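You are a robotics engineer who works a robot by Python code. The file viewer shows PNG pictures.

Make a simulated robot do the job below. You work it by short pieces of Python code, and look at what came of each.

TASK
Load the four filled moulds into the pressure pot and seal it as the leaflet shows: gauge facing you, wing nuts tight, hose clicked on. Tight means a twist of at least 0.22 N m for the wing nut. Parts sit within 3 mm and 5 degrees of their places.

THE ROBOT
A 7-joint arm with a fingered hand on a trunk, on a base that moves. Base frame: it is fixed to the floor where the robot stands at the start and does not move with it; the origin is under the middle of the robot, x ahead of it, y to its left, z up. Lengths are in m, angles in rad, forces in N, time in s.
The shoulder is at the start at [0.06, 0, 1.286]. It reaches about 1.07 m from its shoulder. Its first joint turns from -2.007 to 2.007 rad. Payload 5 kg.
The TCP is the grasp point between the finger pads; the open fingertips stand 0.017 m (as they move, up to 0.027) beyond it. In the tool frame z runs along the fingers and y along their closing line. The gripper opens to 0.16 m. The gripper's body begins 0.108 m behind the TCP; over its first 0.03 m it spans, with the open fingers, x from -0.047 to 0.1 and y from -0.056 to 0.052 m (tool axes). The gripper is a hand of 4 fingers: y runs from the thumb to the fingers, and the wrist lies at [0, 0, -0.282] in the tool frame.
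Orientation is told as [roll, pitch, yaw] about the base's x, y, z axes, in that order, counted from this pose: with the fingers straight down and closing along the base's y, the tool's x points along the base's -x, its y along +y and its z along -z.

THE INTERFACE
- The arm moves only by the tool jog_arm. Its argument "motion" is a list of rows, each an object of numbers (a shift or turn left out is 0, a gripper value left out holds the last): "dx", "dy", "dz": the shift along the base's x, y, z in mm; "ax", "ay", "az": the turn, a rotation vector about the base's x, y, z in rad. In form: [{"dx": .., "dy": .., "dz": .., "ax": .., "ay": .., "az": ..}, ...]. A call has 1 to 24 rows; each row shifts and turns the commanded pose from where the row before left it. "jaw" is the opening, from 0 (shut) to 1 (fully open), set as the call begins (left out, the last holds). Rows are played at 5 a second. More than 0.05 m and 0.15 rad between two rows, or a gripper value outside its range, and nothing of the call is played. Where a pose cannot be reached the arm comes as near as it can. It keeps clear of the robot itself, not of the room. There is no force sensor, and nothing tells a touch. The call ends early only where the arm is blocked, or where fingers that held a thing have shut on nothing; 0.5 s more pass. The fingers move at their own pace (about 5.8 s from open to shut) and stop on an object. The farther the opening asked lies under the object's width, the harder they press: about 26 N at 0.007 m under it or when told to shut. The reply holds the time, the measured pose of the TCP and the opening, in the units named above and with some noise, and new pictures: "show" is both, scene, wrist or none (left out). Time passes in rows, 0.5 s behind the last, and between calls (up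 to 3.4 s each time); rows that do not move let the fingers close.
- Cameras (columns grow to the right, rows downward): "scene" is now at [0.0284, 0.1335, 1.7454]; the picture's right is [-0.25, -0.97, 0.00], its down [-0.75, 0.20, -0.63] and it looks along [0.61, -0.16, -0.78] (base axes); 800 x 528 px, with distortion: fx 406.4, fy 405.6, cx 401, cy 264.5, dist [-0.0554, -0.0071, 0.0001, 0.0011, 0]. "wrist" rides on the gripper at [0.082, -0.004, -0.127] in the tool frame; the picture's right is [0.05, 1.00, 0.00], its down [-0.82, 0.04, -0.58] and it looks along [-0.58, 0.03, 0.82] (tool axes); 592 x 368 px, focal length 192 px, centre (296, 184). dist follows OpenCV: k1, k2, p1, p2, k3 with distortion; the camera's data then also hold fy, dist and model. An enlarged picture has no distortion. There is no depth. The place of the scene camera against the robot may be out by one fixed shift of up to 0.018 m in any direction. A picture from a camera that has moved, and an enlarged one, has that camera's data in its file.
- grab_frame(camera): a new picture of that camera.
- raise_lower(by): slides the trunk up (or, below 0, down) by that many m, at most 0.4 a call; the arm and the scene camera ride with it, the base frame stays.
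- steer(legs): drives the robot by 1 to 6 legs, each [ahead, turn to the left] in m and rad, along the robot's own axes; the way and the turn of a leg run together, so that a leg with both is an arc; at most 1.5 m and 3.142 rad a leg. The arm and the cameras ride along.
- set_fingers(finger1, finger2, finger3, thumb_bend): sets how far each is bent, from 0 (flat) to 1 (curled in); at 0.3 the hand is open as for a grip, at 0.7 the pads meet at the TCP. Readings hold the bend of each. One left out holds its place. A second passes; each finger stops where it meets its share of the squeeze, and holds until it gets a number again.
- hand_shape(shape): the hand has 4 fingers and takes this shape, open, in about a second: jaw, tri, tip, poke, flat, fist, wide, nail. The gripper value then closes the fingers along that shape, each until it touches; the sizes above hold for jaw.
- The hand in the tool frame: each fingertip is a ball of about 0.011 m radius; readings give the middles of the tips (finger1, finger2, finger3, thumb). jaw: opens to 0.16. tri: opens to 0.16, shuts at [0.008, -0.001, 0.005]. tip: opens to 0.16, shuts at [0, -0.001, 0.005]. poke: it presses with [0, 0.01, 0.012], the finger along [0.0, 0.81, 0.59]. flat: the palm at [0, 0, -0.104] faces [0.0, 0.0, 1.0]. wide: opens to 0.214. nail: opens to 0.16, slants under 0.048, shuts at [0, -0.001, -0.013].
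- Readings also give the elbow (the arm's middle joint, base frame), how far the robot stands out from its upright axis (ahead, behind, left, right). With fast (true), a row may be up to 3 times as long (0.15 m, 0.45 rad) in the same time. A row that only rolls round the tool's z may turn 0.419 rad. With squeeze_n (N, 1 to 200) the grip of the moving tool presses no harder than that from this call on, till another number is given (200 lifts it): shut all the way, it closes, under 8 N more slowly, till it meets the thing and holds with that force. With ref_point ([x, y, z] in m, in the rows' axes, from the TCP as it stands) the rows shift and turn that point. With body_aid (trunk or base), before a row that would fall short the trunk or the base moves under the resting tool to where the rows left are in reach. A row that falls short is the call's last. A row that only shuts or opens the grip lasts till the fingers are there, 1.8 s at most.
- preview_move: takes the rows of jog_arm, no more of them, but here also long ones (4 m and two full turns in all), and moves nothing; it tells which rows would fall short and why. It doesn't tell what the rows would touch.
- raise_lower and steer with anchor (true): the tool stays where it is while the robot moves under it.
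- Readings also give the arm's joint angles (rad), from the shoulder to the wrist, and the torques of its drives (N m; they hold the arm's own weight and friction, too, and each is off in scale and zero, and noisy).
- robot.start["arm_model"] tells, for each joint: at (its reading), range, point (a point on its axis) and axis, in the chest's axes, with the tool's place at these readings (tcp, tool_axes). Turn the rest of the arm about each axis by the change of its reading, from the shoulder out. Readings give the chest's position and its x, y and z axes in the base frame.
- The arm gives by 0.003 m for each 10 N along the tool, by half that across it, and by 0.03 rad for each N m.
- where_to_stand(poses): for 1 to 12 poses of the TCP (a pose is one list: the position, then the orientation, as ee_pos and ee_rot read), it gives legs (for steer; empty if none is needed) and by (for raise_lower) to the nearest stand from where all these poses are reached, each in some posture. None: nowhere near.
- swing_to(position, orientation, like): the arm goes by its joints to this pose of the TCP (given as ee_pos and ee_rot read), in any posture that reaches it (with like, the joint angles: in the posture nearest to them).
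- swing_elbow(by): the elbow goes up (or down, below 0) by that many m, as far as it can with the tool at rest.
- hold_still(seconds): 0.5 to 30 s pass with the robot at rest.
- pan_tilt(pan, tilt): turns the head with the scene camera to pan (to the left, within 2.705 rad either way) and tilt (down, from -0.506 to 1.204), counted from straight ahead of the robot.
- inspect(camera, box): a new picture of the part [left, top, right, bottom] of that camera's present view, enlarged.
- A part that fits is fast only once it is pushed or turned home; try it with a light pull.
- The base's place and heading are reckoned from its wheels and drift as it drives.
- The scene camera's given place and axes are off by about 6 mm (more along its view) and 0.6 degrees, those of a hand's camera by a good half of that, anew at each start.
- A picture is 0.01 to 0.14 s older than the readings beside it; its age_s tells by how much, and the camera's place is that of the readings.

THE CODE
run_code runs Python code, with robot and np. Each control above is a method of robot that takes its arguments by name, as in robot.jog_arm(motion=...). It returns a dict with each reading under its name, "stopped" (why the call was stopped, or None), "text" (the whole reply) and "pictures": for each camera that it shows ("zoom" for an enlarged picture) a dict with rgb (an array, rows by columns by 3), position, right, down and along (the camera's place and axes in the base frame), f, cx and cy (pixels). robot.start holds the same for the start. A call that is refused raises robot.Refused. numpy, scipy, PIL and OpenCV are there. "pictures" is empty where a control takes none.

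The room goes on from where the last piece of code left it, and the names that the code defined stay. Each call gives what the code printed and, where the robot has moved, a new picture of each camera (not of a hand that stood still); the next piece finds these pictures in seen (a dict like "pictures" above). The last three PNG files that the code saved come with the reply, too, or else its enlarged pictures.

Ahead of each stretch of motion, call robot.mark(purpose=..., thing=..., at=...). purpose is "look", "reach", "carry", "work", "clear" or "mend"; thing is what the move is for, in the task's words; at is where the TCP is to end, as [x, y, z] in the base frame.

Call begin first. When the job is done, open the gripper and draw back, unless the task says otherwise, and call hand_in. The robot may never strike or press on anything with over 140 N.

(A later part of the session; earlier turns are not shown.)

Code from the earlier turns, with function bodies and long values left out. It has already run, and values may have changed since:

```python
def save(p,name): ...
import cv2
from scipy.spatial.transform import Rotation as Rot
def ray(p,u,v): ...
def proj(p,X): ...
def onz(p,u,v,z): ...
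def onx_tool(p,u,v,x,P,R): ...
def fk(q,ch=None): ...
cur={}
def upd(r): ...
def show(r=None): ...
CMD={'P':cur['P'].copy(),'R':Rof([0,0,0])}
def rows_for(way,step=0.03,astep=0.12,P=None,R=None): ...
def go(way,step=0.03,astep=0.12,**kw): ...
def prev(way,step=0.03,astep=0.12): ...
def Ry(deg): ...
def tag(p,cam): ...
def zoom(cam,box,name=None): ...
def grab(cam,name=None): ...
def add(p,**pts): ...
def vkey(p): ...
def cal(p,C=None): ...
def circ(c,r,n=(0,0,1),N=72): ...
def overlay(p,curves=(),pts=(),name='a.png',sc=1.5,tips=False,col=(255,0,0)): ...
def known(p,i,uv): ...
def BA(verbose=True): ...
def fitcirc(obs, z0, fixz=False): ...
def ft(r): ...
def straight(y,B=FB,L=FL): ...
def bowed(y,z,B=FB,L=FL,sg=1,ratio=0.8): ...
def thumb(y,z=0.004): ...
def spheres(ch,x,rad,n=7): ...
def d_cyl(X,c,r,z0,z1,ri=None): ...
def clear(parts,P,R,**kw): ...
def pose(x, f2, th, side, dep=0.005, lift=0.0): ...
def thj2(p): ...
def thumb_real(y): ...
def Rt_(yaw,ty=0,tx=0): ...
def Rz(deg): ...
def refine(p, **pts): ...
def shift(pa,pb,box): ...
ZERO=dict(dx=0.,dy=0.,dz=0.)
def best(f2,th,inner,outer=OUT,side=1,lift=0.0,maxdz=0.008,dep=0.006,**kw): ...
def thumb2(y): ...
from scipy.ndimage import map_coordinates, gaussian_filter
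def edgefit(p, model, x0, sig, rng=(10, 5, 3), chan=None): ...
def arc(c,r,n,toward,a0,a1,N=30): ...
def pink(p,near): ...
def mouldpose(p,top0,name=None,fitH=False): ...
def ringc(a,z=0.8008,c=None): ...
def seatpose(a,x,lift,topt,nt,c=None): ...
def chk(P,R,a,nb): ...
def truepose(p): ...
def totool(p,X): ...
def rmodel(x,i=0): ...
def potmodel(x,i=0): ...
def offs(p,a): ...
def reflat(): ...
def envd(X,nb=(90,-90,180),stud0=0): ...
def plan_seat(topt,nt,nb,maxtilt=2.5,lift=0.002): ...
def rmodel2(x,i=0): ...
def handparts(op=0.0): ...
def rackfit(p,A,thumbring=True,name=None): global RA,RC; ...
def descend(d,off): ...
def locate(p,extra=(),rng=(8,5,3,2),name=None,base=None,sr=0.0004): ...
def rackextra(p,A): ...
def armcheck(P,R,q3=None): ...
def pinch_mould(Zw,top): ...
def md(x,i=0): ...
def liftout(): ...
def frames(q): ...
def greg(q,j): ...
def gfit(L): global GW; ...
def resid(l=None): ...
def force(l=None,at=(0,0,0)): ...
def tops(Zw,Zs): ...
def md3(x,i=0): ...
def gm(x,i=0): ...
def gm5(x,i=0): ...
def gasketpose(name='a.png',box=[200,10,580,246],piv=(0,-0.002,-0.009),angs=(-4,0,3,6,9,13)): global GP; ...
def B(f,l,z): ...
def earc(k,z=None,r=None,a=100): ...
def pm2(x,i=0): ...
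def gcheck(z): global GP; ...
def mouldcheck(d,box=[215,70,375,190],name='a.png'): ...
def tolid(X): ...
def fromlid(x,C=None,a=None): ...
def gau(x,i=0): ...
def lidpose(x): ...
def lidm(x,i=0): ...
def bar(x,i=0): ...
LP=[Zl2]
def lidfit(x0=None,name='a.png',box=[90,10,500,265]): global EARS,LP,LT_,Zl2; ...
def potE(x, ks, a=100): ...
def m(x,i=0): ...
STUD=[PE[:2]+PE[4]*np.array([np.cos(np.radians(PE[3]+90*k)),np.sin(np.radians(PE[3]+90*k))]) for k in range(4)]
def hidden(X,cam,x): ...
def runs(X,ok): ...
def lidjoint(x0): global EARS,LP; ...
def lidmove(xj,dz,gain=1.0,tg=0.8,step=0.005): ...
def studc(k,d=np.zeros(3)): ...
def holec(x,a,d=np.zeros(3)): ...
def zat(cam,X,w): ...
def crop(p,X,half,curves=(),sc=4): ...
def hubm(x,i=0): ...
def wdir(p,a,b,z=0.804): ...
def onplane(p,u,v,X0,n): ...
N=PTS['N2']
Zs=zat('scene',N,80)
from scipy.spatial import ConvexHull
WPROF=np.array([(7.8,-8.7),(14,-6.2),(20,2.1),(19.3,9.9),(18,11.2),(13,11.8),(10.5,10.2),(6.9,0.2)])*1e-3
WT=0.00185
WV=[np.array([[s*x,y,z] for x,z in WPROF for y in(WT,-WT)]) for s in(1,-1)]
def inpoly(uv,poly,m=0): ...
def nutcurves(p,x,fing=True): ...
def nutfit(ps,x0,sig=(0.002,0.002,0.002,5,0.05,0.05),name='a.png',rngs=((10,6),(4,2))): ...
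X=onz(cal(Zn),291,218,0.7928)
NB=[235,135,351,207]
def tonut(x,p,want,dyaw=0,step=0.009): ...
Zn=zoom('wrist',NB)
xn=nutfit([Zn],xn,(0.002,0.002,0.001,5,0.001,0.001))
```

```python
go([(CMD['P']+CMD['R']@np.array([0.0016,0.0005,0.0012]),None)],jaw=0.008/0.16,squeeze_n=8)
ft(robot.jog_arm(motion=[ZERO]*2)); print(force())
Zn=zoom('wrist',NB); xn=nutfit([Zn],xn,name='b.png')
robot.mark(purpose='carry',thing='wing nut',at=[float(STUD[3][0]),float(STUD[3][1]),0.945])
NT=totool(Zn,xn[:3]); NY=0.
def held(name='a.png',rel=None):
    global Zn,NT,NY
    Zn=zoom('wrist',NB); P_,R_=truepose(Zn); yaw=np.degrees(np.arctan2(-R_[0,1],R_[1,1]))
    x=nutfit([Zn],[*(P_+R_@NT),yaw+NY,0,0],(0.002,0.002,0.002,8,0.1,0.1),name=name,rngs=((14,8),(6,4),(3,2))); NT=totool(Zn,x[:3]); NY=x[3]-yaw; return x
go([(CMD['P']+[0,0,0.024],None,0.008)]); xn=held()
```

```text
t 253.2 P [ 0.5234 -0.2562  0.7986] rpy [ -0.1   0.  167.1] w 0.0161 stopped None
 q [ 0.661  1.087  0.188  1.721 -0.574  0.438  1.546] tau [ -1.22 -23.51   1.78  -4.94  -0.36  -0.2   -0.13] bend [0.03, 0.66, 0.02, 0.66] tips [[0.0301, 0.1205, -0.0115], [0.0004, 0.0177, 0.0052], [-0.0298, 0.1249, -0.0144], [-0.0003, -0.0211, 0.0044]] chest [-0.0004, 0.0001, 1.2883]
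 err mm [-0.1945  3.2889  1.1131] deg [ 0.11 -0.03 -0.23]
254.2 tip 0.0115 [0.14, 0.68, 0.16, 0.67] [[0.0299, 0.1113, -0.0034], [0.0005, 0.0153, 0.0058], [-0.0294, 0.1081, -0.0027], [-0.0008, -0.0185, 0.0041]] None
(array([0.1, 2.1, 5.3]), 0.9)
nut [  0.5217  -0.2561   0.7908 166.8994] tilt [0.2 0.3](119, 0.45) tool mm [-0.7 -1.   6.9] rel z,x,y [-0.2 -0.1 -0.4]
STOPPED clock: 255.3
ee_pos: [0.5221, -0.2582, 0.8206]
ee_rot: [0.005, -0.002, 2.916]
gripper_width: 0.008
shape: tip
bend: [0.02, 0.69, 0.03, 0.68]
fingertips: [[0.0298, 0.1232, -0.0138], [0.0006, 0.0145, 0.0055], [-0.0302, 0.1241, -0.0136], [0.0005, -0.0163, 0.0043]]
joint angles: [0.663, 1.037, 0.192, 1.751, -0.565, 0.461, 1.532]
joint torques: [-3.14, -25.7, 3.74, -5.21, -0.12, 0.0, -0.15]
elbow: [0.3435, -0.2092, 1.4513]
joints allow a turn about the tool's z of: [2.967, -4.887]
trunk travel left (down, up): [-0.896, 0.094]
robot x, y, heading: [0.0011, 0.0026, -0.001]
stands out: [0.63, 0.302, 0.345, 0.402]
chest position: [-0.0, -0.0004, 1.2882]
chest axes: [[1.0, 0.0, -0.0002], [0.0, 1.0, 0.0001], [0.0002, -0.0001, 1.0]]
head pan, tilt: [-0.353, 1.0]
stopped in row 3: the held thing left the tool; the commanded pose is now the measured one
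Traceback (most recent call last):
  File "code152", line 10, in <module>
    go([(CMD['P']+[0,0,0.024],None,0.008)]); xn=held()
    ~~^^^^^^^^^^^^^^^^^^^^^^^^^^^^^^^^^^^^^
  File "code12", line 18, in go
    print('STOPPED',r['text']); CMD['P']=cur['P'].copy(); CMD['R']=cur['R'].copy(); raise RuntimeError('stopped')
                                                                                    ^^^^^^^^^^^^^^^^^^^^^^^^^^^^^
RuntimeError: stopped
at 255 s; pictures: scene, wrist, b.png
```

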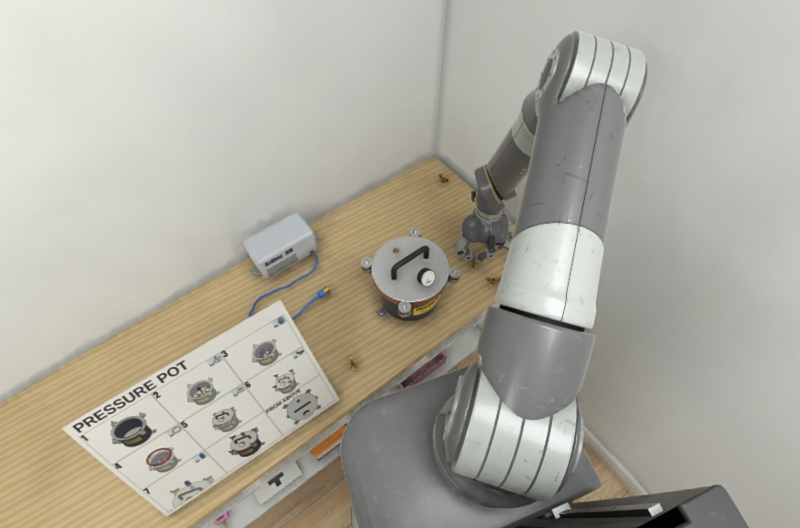

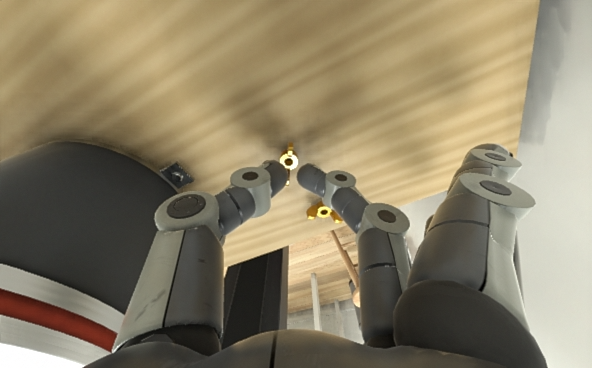

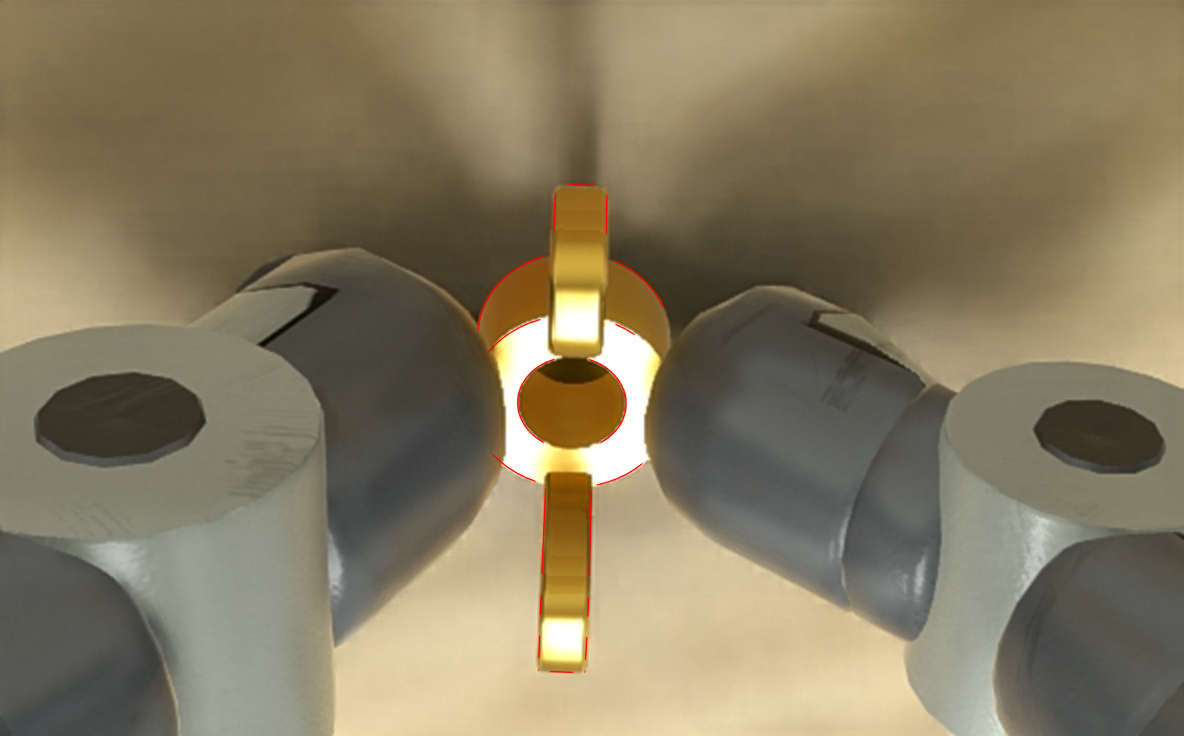

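```python
Zc1=zoom('scene',[440,180,540,246])
def toolbox(P,R,lo,hi):
    L=[]
    for z in (lo[2],hi[2]): L.append(P+np.array([[lo[0],lo[1],z],[hi[0],lo[1],z],[hi[0],hi[1],z],[lo[0],hi[1],z],[lo[0],lo[1],z]])@R.T)
    return L
p=LP[0]; save(p,'a.png'); print(p['P'],p['R'])
for uv in [(158,66),(163,95),(212,113),(240,88),(180,50)]:
    o,d=ray(cal(p),*uv); o=p['R'].T@(o-p['P']); d=p['R'].T@d
    print(uv,[ (o+d*(y-o[1])/d[1]).round(3) for y in(-0.019,0.011)])
Zn=zoom('wrist',NB); xn=nutfit([Zn],[0.5217,-0.257,0.7925,167,0,0],(0.002,0.002,0.001,5,0.001,0.001),'b.png',rngs=((14,8),(6,4),(3,2)))
```

```text
[ 0.4969 -0.0551  0.9605] [[-0.3096  0.9508  0.0069]
 [ 0.9508  0.3097 -0.0083]
 [-0.01    0.004  -0.9999]]
(158, 66) [array([ 0.112, -0.019, -0.184]), array([ 0.096,  0.011, -0.137])]
(163, 95) [array([ 0.112, -0.019, -0.168]), array([ 0.095,  0.011, -0.119])]
(212, 113) [array([ 0.094, -0.019, -0.141]), array([ 0.076,  0.011, -0.09 ])]
(240, 88) [array([ 0.082, -0.019, -0.145]), array([ 0.063,  0.011, -0.095])]
(180, 50) [array([ 0.103, -0.019, -0.185]), array([ 0.086,  0.011, -0.138])]
nut [  0.5215  -0.2565   0.7915 162.99  ] tilt [0. 0.](135, 0.49) tool mm [-1.  -3.3 28.2] rel z,x,y [-4.1 -0.3  0. ]
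at 255 s; pictures: a.png, b.png
```

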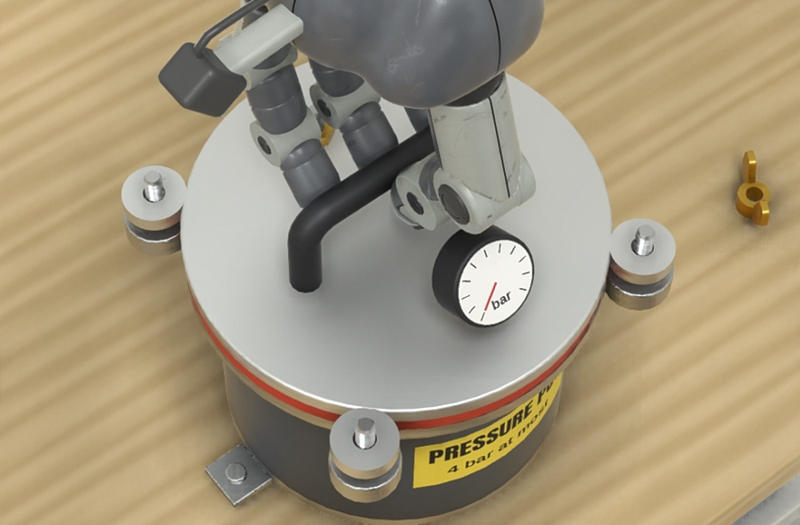

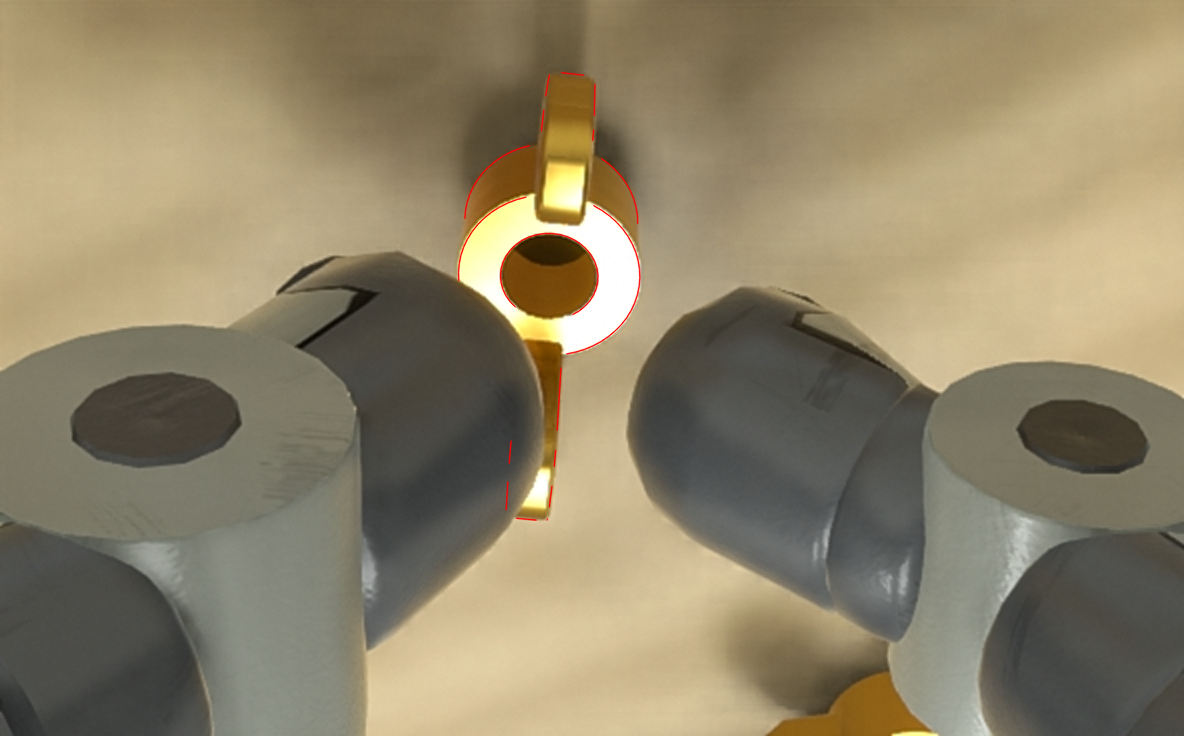

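```python
robot.mark(purpose='mend',thing='wing nut',at=[0.5215,-0.2565,0.802])
go([(np.array([0.5218,-0.2575,0.828]),Ry(-180),0.03,0.15),(np.array([0.5218,-0.2575,0.828]),Ry(-120),0.03,0.15),(np.array([0.5218,-0.2575,0.818]),Ry(-107),0.006,0.15)],jaw=0.052/0.16)
NB=[225,125,361,210]
Zn=zoom('wrist',NB); xn=nutfit([Zn],[0.5215,-0.2565,0.7925,163,0,0],(0.002,0.002,0.001,5,0.001,0.001),rngs=((14,8),(6,4),(3,2)))
```

```text
t 258.0 P [ 0.5217 -0.2577  0.8171] rpy [  -0.1    0.2 -106.9] w 0.0518 stopped None
 q [ 0.857  1.096  0.424  1.747 -1.012  0.578  0.295] tau [ -3.26 -26.18   6.56  -5.14   0.03  -0.33  -0.15] bend [0.02, 0.57, 0.02, 0.57] tips [[0.0299, 0.1247, -0.0143], [0.0003, 0.0362, 0.0061], [-0.0304, 0.1242, -0.0151], [-0.0006, -0.0394, 0.0044]] chest [-0.0002, -0.0005, 1.2882]
 err mm [-0.1 -0.2 -0.9] deg [0.18 0.   0.14]
nut [  0.5215  -0.2565   0.7907 163.1615] tilt [-0.  0.](179, 0.25) tool mm [ 3.  -0.3 26.4] rel z,x,y [-90.1   0.1  -0.2]
at 258 s; pictures: scene, wrist, a.png
```

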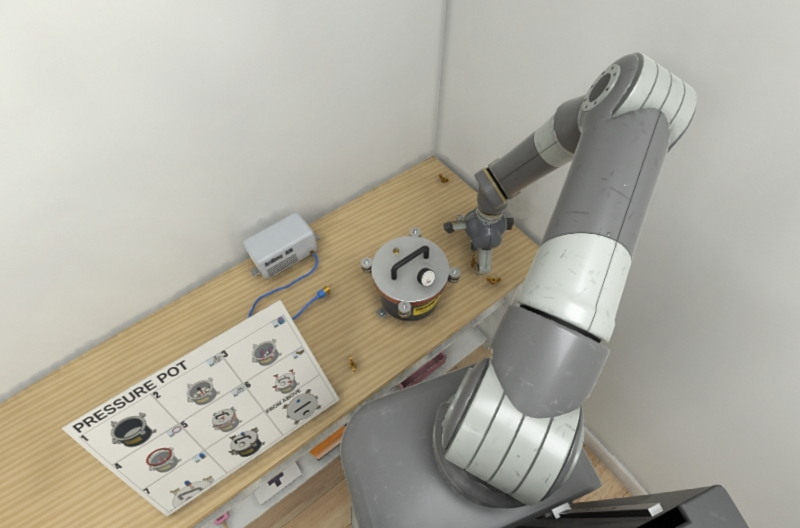

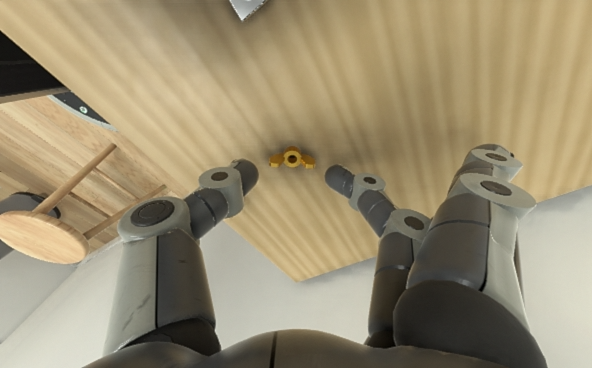

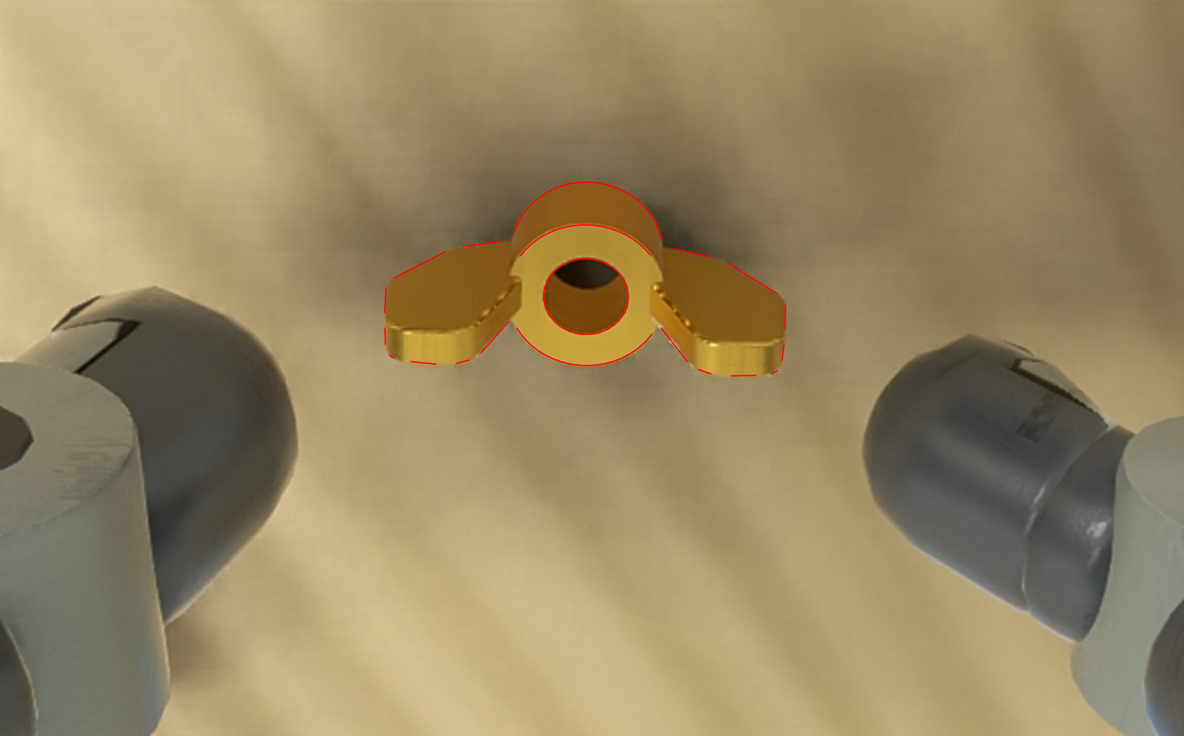

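```python
P_,R_=truepose(Zn)
for uv in ((297/2,448/2),(864/2,452/2)): print(onx_tool(cal(Zn),*uv,0,P_,R_))
tonut(xn,Zn,[-0.0007,-0.001,0.0102],0,step=0.006)
Zn=zoom('wrist',NB); xn=nutfit([Zn],xn,(0.002,0.002,0.002,5,0.001,0.001),rngs=((14,8),(6,4),(3,2)))
Zs=zat('scene',xn[:3],80); save(Zs,'b.png')
```

```text
[ 0.     -0.0258  0.0007]
[0.     0.0258 0.0035]
t 259.1 P [ 0.5229 -0.2544  0.8028] rpy [   0.     0.3 -107. ] w 0.0518 stopped None
 q [ 0.843  1.133  0.421  1.73  -1.045  0.565  0.337] tau [ -3.13 -25.61   6.21  -4.53  -0.15  -0.24  -0.05] bend [0.02, 0.57, 0.02, 0.57] tips [[0.0299, 0.1247, -0.0143], [0.0003, 0.0362, 0.0061], [-0.0304, 0.1242, -0.0151], [-0.0006, -0.0394, 0.0044]] chest [-0.0003, -0.0004, 1.2882]
 err mm [-0.6144 -0.2718  0.979 ] deg [ 0.27 -0.08  0.03]
(array([-0.2,  0.4,  0.7]), 1.6)
nut [  0.52    -0.2553   0.791  163.2172] tilt [-0.1  0. ](178, 0.26) tool mm [-2.  -1.1 10.3] rel z,x,y [-89.9   0.1  -0.3]
at 259 s; pictures: scene, wrist, a.png, b.png
```

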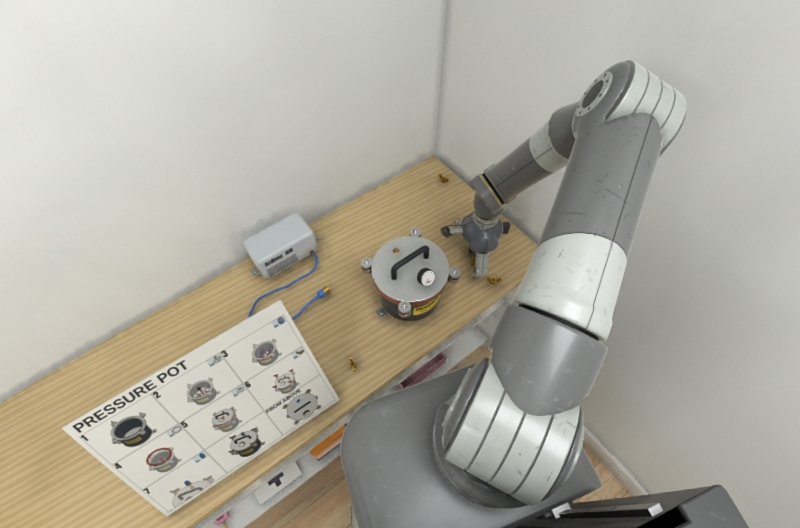

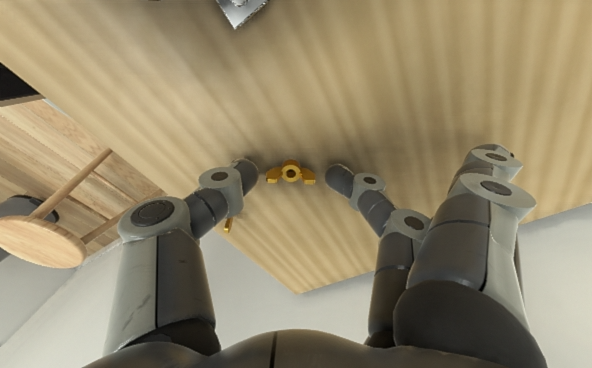

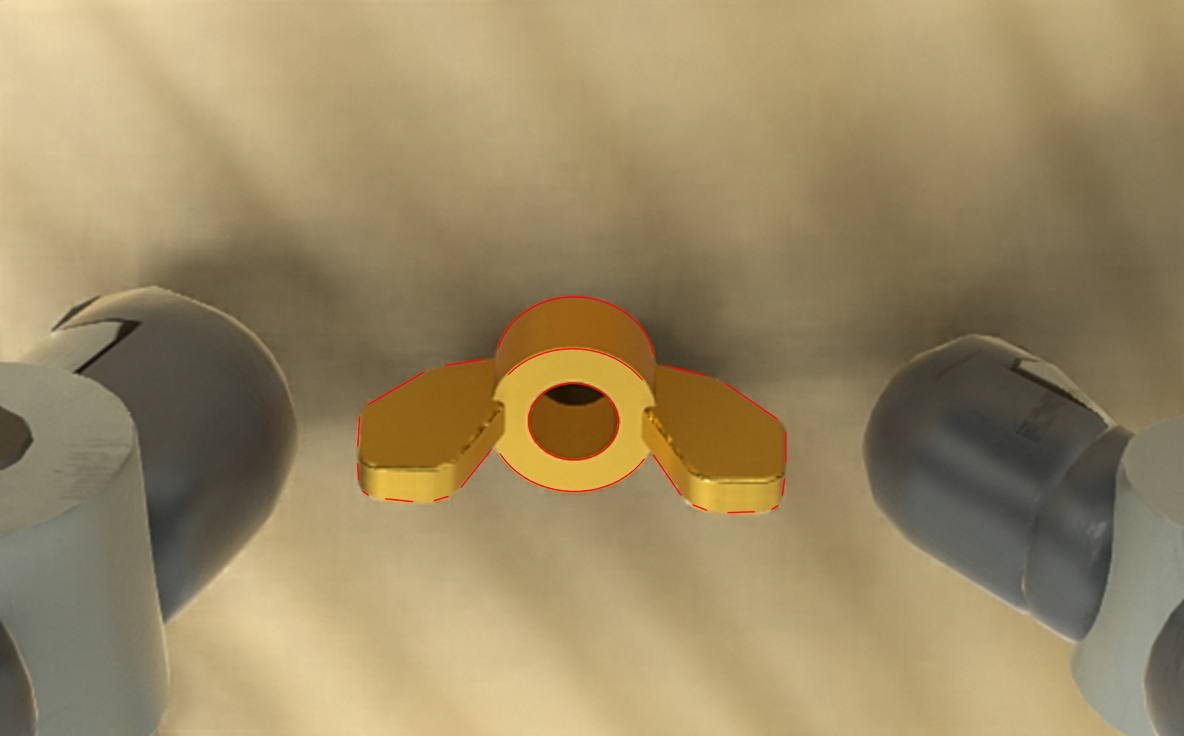

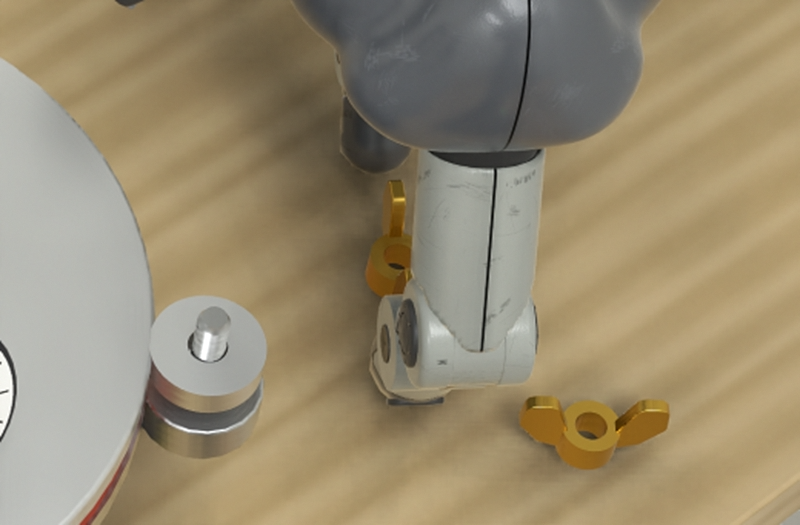

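```python
go([(CMD['P']+CMD['R']@np.array([-0.0009,0.0,0.0022]),None)],jaw=0.045/0.16,squeeze_n=6)
Zn=zoom('wrist',NB); xn=nutfit([Zn],xn,(0.002,0.002,0.002,5,0.001,0.001),name='b.png'); t=totool(Zn,xn[:3]); print(force())
if abs(t[0]+0.0008)<0.0012:
    ft(robot.jog_arm(motion=[ZERO],jaw=0.031/0.16)); print(force())
    Zn=zoom('wrist',NB); xn=nutfit([Zn],xn)
```

```text
t 259.7 P [ 0.5225 -0.2552  0.7996] rpy [   0.     0.3 -107. ] w 0.0462 stopped None
 q [ 0.845  1.136  0.419  1.726 -1.047  0.564  0.335] tau [ -3.12 -25.97   6.77  -4.58  -0.01  -0.25  -0.09] bend [0.03, 0.59, 0.01, 0.58] tips [[0.0296, 0.1223, -0.012], [0.0002, 0.0327, 0.0062], [-0.0304, 0.1242, -0.0151], [0.0004, -0.0353, 0.0051]] chest [-0.0, -0.0004, 1.2882]
 err mm [-0.7513 -0.2112 -0.021 ] deg [ 0.27 -0.08  0.03]
nut [  0.5225  -0.2515   0.7972 167.0818] tilt [-0.1  0. ](53, 0.67) tool mm [ 2.7 -2.7  1.4] rel z,x,y [-85.9   0.   -0.3]
(array([-0.2, -0.2, -0.6]), 0.4)
at 260 s; pictures: scene, wrist, b.png
```

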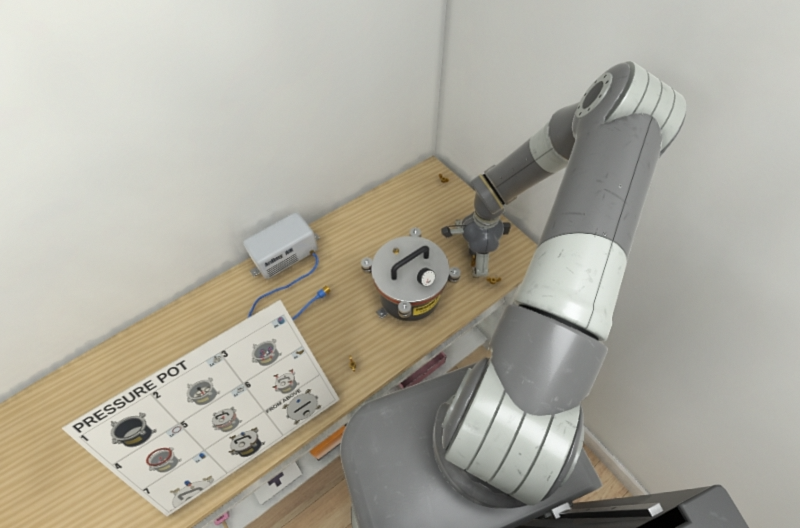

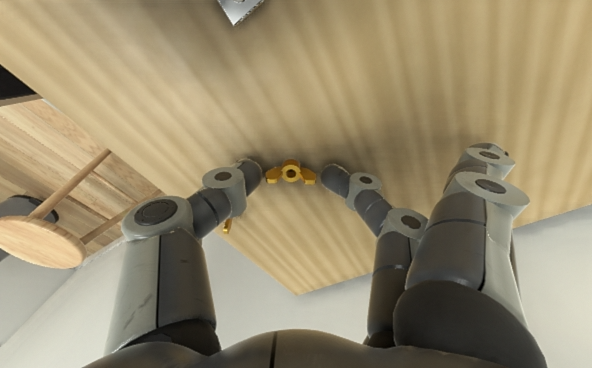

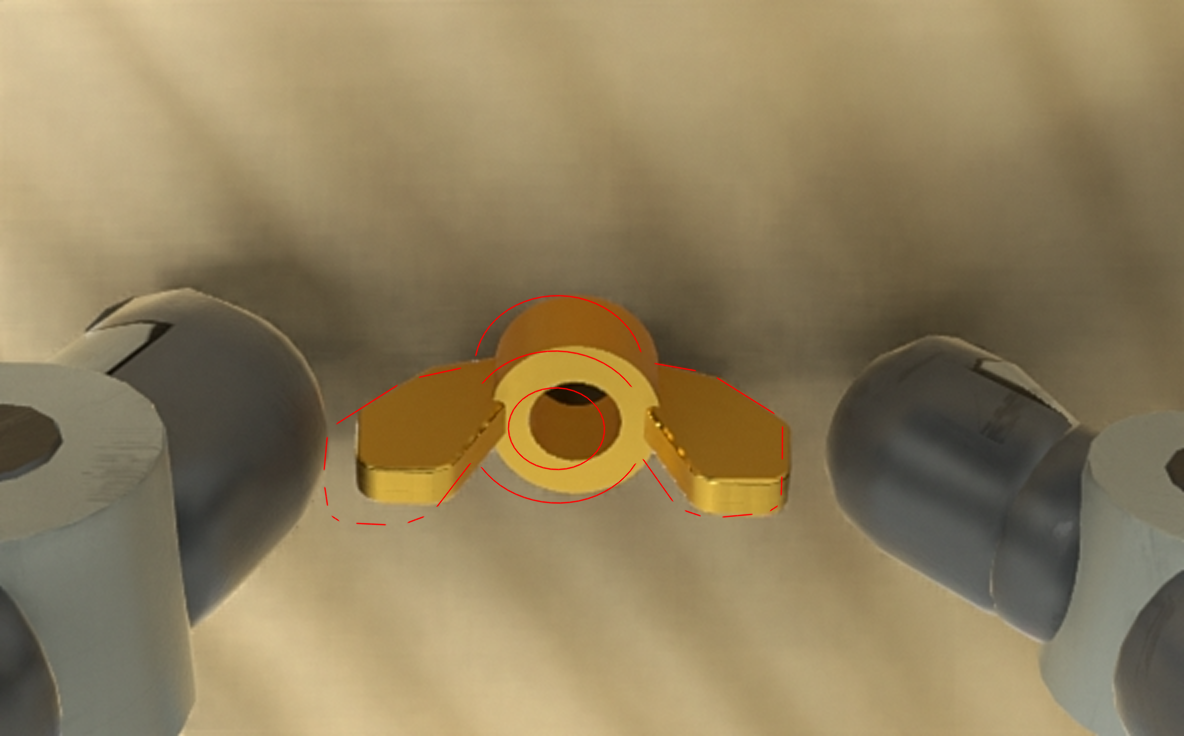

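```python
def coarse(p,curves,R=30):
    # best image shift of the outline -> 3D shift across the line of sight
    q=cal(p); im=gaussian_filter(cv2.cvtColor(p['rgb'],cv2.COLOR_RGB2LAB).astype(float),(1.5,1.5,0))*[1,2,2]
    gy,gx=np.gradient(im,axis=(0,1)); U=[];Nn=[]
    for c in curves:
        uv=proj(q,c); t=np.gradient(uv,axis=0); n=np.stack([-t[:,1],t[:,0]],1); U.append(uv); Nn.append(n/(np.linalg.norm(n,axis=1)[:,None]+1e-9))
    U=np.vstack(U);Nn=np.vstack(Nn); H,W=im.shape[:2]; best=(-1,0,0)
    for du in range(-R,R+1):
        for dv in range(-R,R+1):
            u=np.clip(np.round(U[:,0]+du).astype(int),0,W-1); v=np.clip(np.round(U[:,1]+dv).astype(int),0,H-1)
            s=np.minimum(np.linalg.norm(gx[v,u]*Nn[:,:1]+gy[v,u]*Nn[:,1:],axis=1),12).sum()
            if s>best[0]: best=(s,du,dv)
    X=np.vstack(curves).mean(0); z=(X-q['position'])@q['along']; f=q['f'] if 'f' in q else q['fx']
    return (np.array(q['right'])*best[1]+np.array(q['down'])*best[2])*z/f
def nutfit2(p,x0,sig=(0.002,0.002,0.002,5,0.05,0.05),name='a.png',R=30):
    x=np.array(x0,float); c,Q=lidpose(x); d=coarse(p,[c+X@Q.T for X in nutcurves(p,x)],R)
    q=cal(p); x[:3]=onz(q,*proj(q,c+d)[0],c[2])
    return nutfit([p],x,sig,name,rngs=((6,4),(3,2)))
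FL=(0.002,0.002,0.002,5,0.001,0.001)
xn=nutfit2(Zn,[0.5215,-0.2565,0.7915,163,0,0],FL,'b.png'); t=totool(Zn,xn[:3])
if abs(t[0]+0.0008)<0.0012:
    ft(robot.jog_arm(motion=[ZERO],jaw=0.031/0.16)); print(force())
    Zn=zoom('wrist',NB); xn=nutfit2(Zn,xn)
```

```text
nut [  0.5232  -0.2552   0.7905 162.9884] tilt [-0.  0.](177, 0.26) tool mm [-0.7 -1.   8. ] rel z,x,y [-90.    0.   -0.2]
260.8 tip 0.0358 [0.14, 0.62, 0.13, 0.6] [[0.0297, 0.1093, -0.0015], [0.0004, 0.0268, 0.0058], [-0.0302, 0.11, -0.0032], [-0.0001, -0.0314, 0.0042]] None
(array([ 0.3, -0.1, -1.4]), 0.9)
nut [  0.5233  -0.2547   0.7918 163.1005] tilt [-0.5 -0.5](157, 0.24) tool mm [-0.2 -1.   6.8] rel z,x,y [-89.9   0.6  -0.6]
at 261 s; pictures: scene, wrist, b.png, a.png
```

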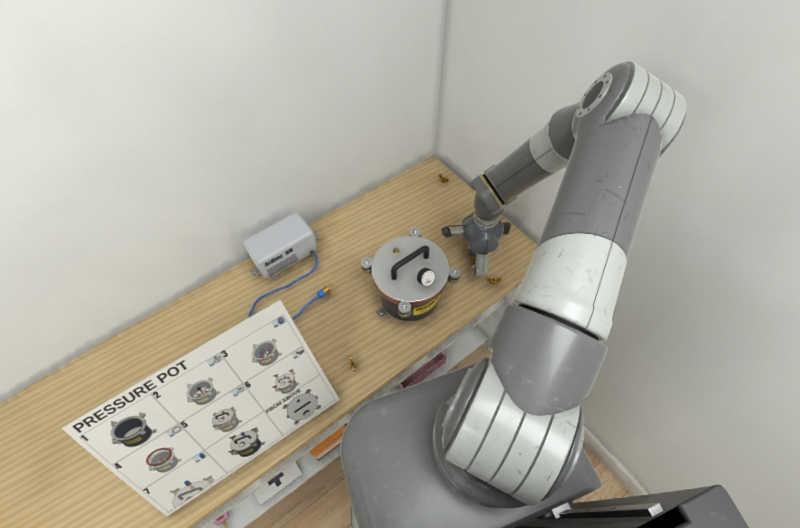

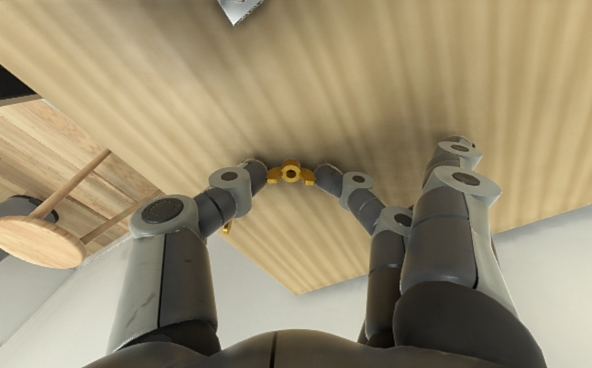

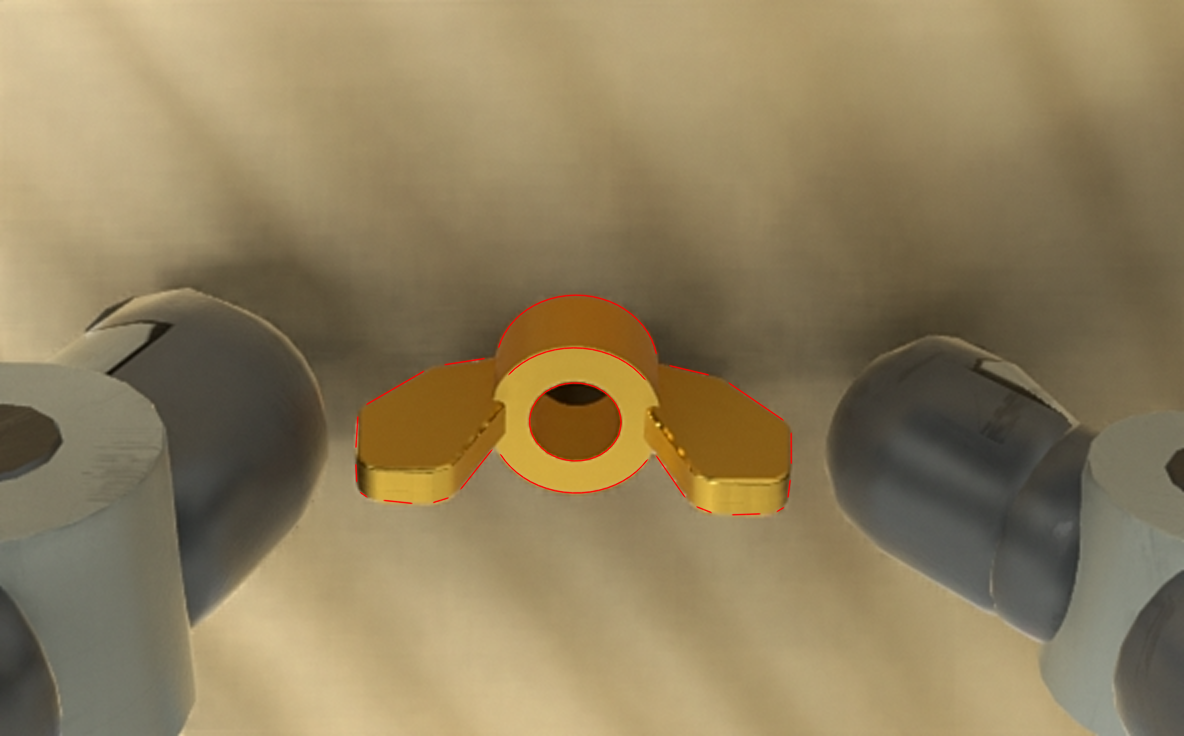

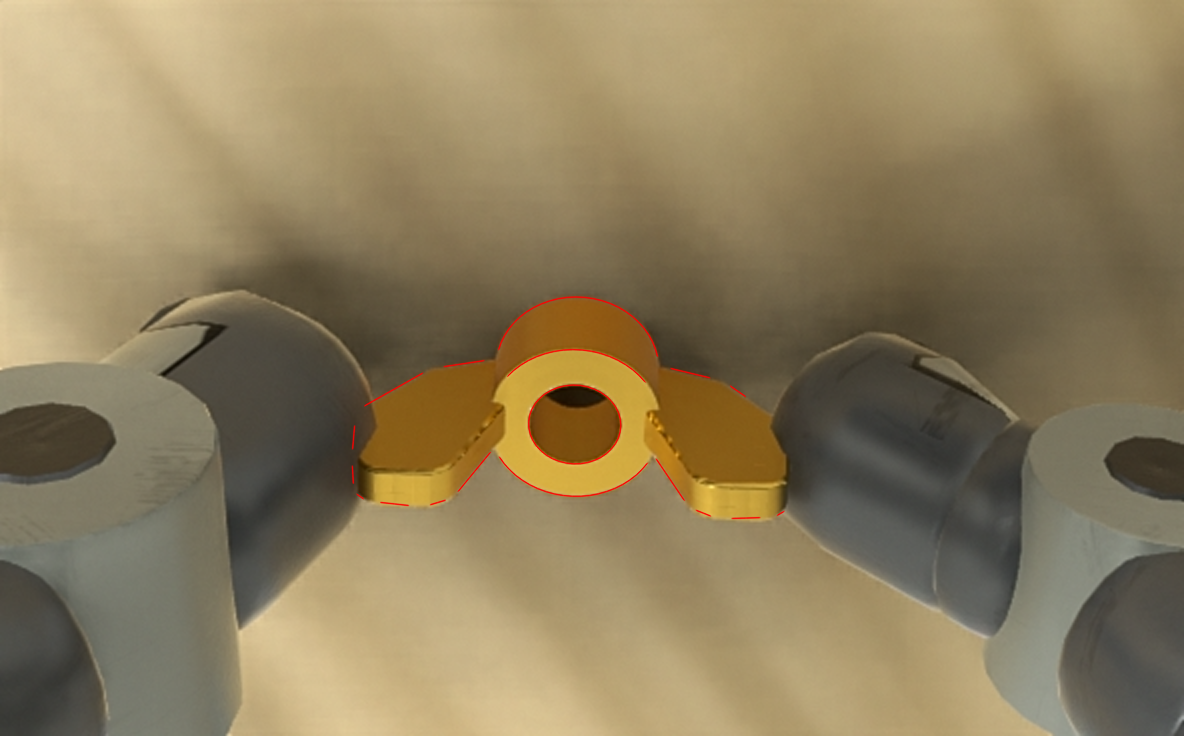

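```python
NT=totool(Zn,xn[:3]); NY=-90.
def held(name='a.png'):
    global Zn,NT,NY
    Zn=zoom('wrist',NB); P_,R_=truepose(Zn); yaw=np.degrees(np.arctan2(-R_[0,1],R_[1,1]))
    x=nutfit2(Zn,[*(P_+R_@NT),yaw+NY,0,0],(0.002,0.002,0.002,8,0.1,0.1),name=name,R=20); NT=totool(Zn,x[:3]); NY=x[3]-yaw; return x
robot.mark(purpose='carry',thing='wing nut',at=[float(STUD[3][0]),float(STUD[3][1]),0.945])
go([(CMD['P']+[0,0,0.016],None,0.008)]); xn=held()
```

```text
t 261.7 P [ 0.5213 -0.2552  0.8172] rpy [   0.     0.3 -107. ] w 0.0358 stopped None
 q [ 0.857  1.101  0.433  1.747 -1.033  0.581  0.318] tau [ -2.63 -25.21   7.01  -4.66   0.05  -0.14  -0.14] bend [0.23, 0.62, 0.22, 0.6] tips [[0.03, 0.0996, 0.003], [0.0004, 0.0268, 0.0058], [-0.0299, 0.1004, 0.0024], [-0.0001, -0.0314, 0.0042]] chest [-0.0, -0.0004, 1.2881]
 err mm [-1.9513 -0.2112  1.579 ] deg [ 0.27 -0.08  0.03]
nut [   0.5224   -0.2546    0.8083 -197.2704] tilt [-0.6  0.1](156, 0.25) tool mm [-0.4 -1.   7.2] rel z,x,y [-90.3   0.1  -0.8]
at 262 s; pictures: scene, wrist, a.png
```

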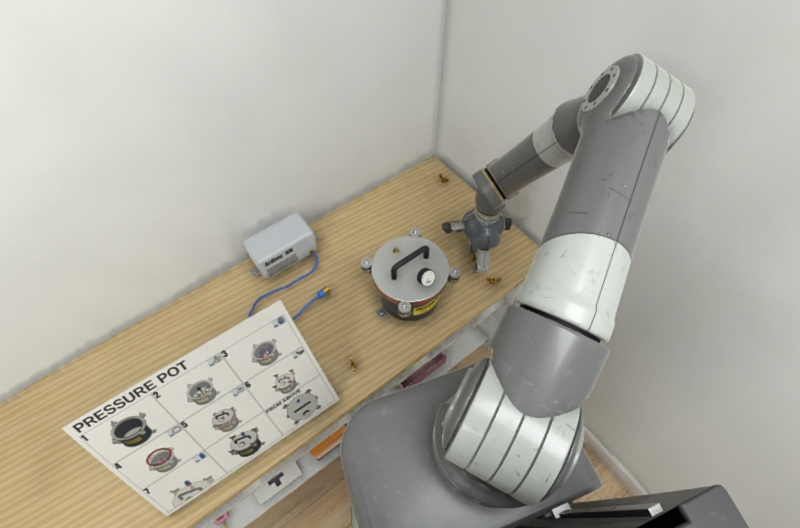

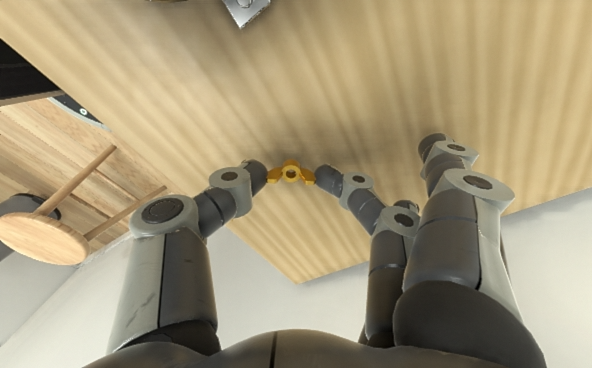

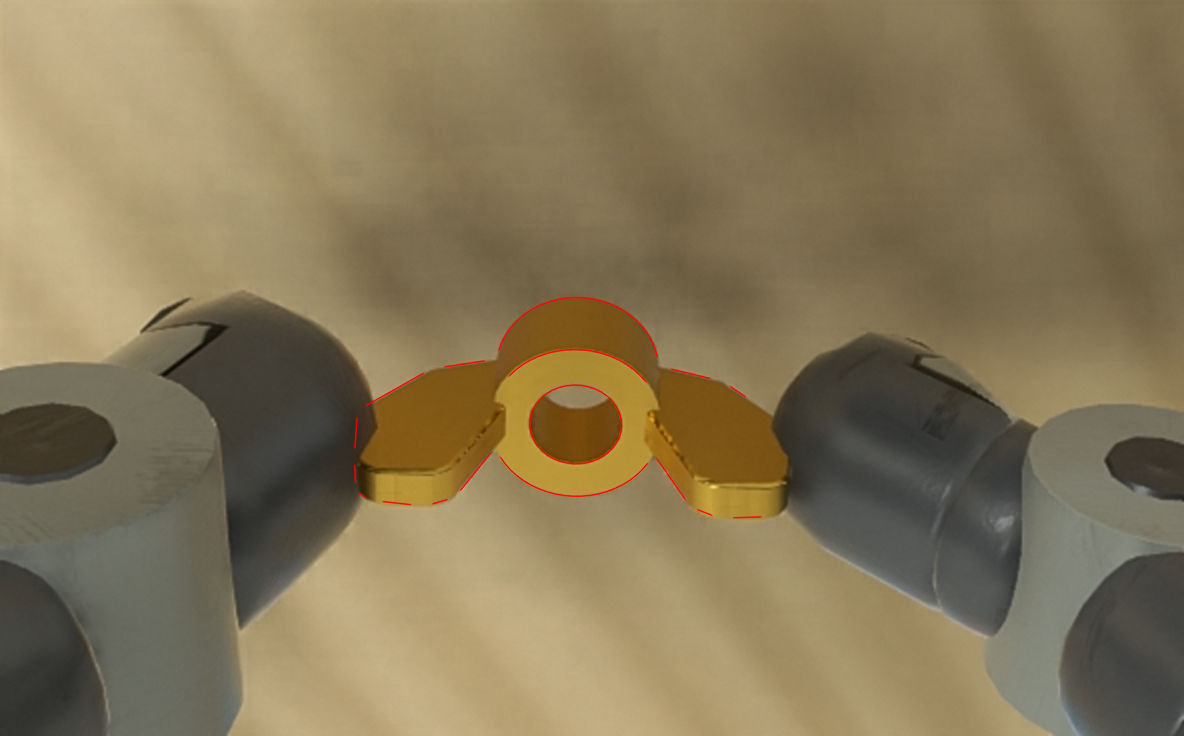

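```python
def over(k,yaw,zb):
    R=Ry(yaw); o=R@NT; return np.array([STUD[k][0]-o[0],STUD[k][1]-o[1],zb+0.0104-o[2]])
go([(np.array([0.53,-0.25,0.90]),Ry(-95),0.035,0.15),(np.array([0.555,-0.21,0.96]),Ry(-70),0.035,0.15),(over(3,-30,0.952)+[0,-0.02,0],Ry(-37),0.035,0.15),(over(3,-30,0.937),Ry(-30),0.01,0.15)])
xn=held(); Zs=zat('scene',[*STUD[3],0.93],100); save(Zs,'b.png')
```

```text
t 264.8 P [ 0.5878 -0.1028  0.9522] rpy [  0.    0.1 -30.1] w 0.036 stopped None
 q [ 0.792  0.941  0.784  1.822 -1.169  0.927 -0.801] tau [ -3.52 -23.31  10.07  -5.38   0.13  -0.23  -0.09] bend [0.27, 0.62, 0.27, 0.6] tips [[0.0299, 0.0945, 0.0041], [0.0004, 0.0268, 0.0058], [-0.0301, 0.0949, 0.0037], [-0.0001, -0.0314, 0.0042]] chest [-0.0002, -0.0004, 1.2882]
 err mm [ 0.44    0.8432 -2.3704] deg [ 0.03  0.05 -0.08]
nut [   0.5882   -0.1029    0.9462 -120.2883] tilt [ 0.  -0.7](160, 0.25) tool mm [-0.5 -0.9  7.3] rel z,x,y [-90.1   0.3  -0.7]
at 265 s; pictures: scene, wrist, a.png, b.png
```

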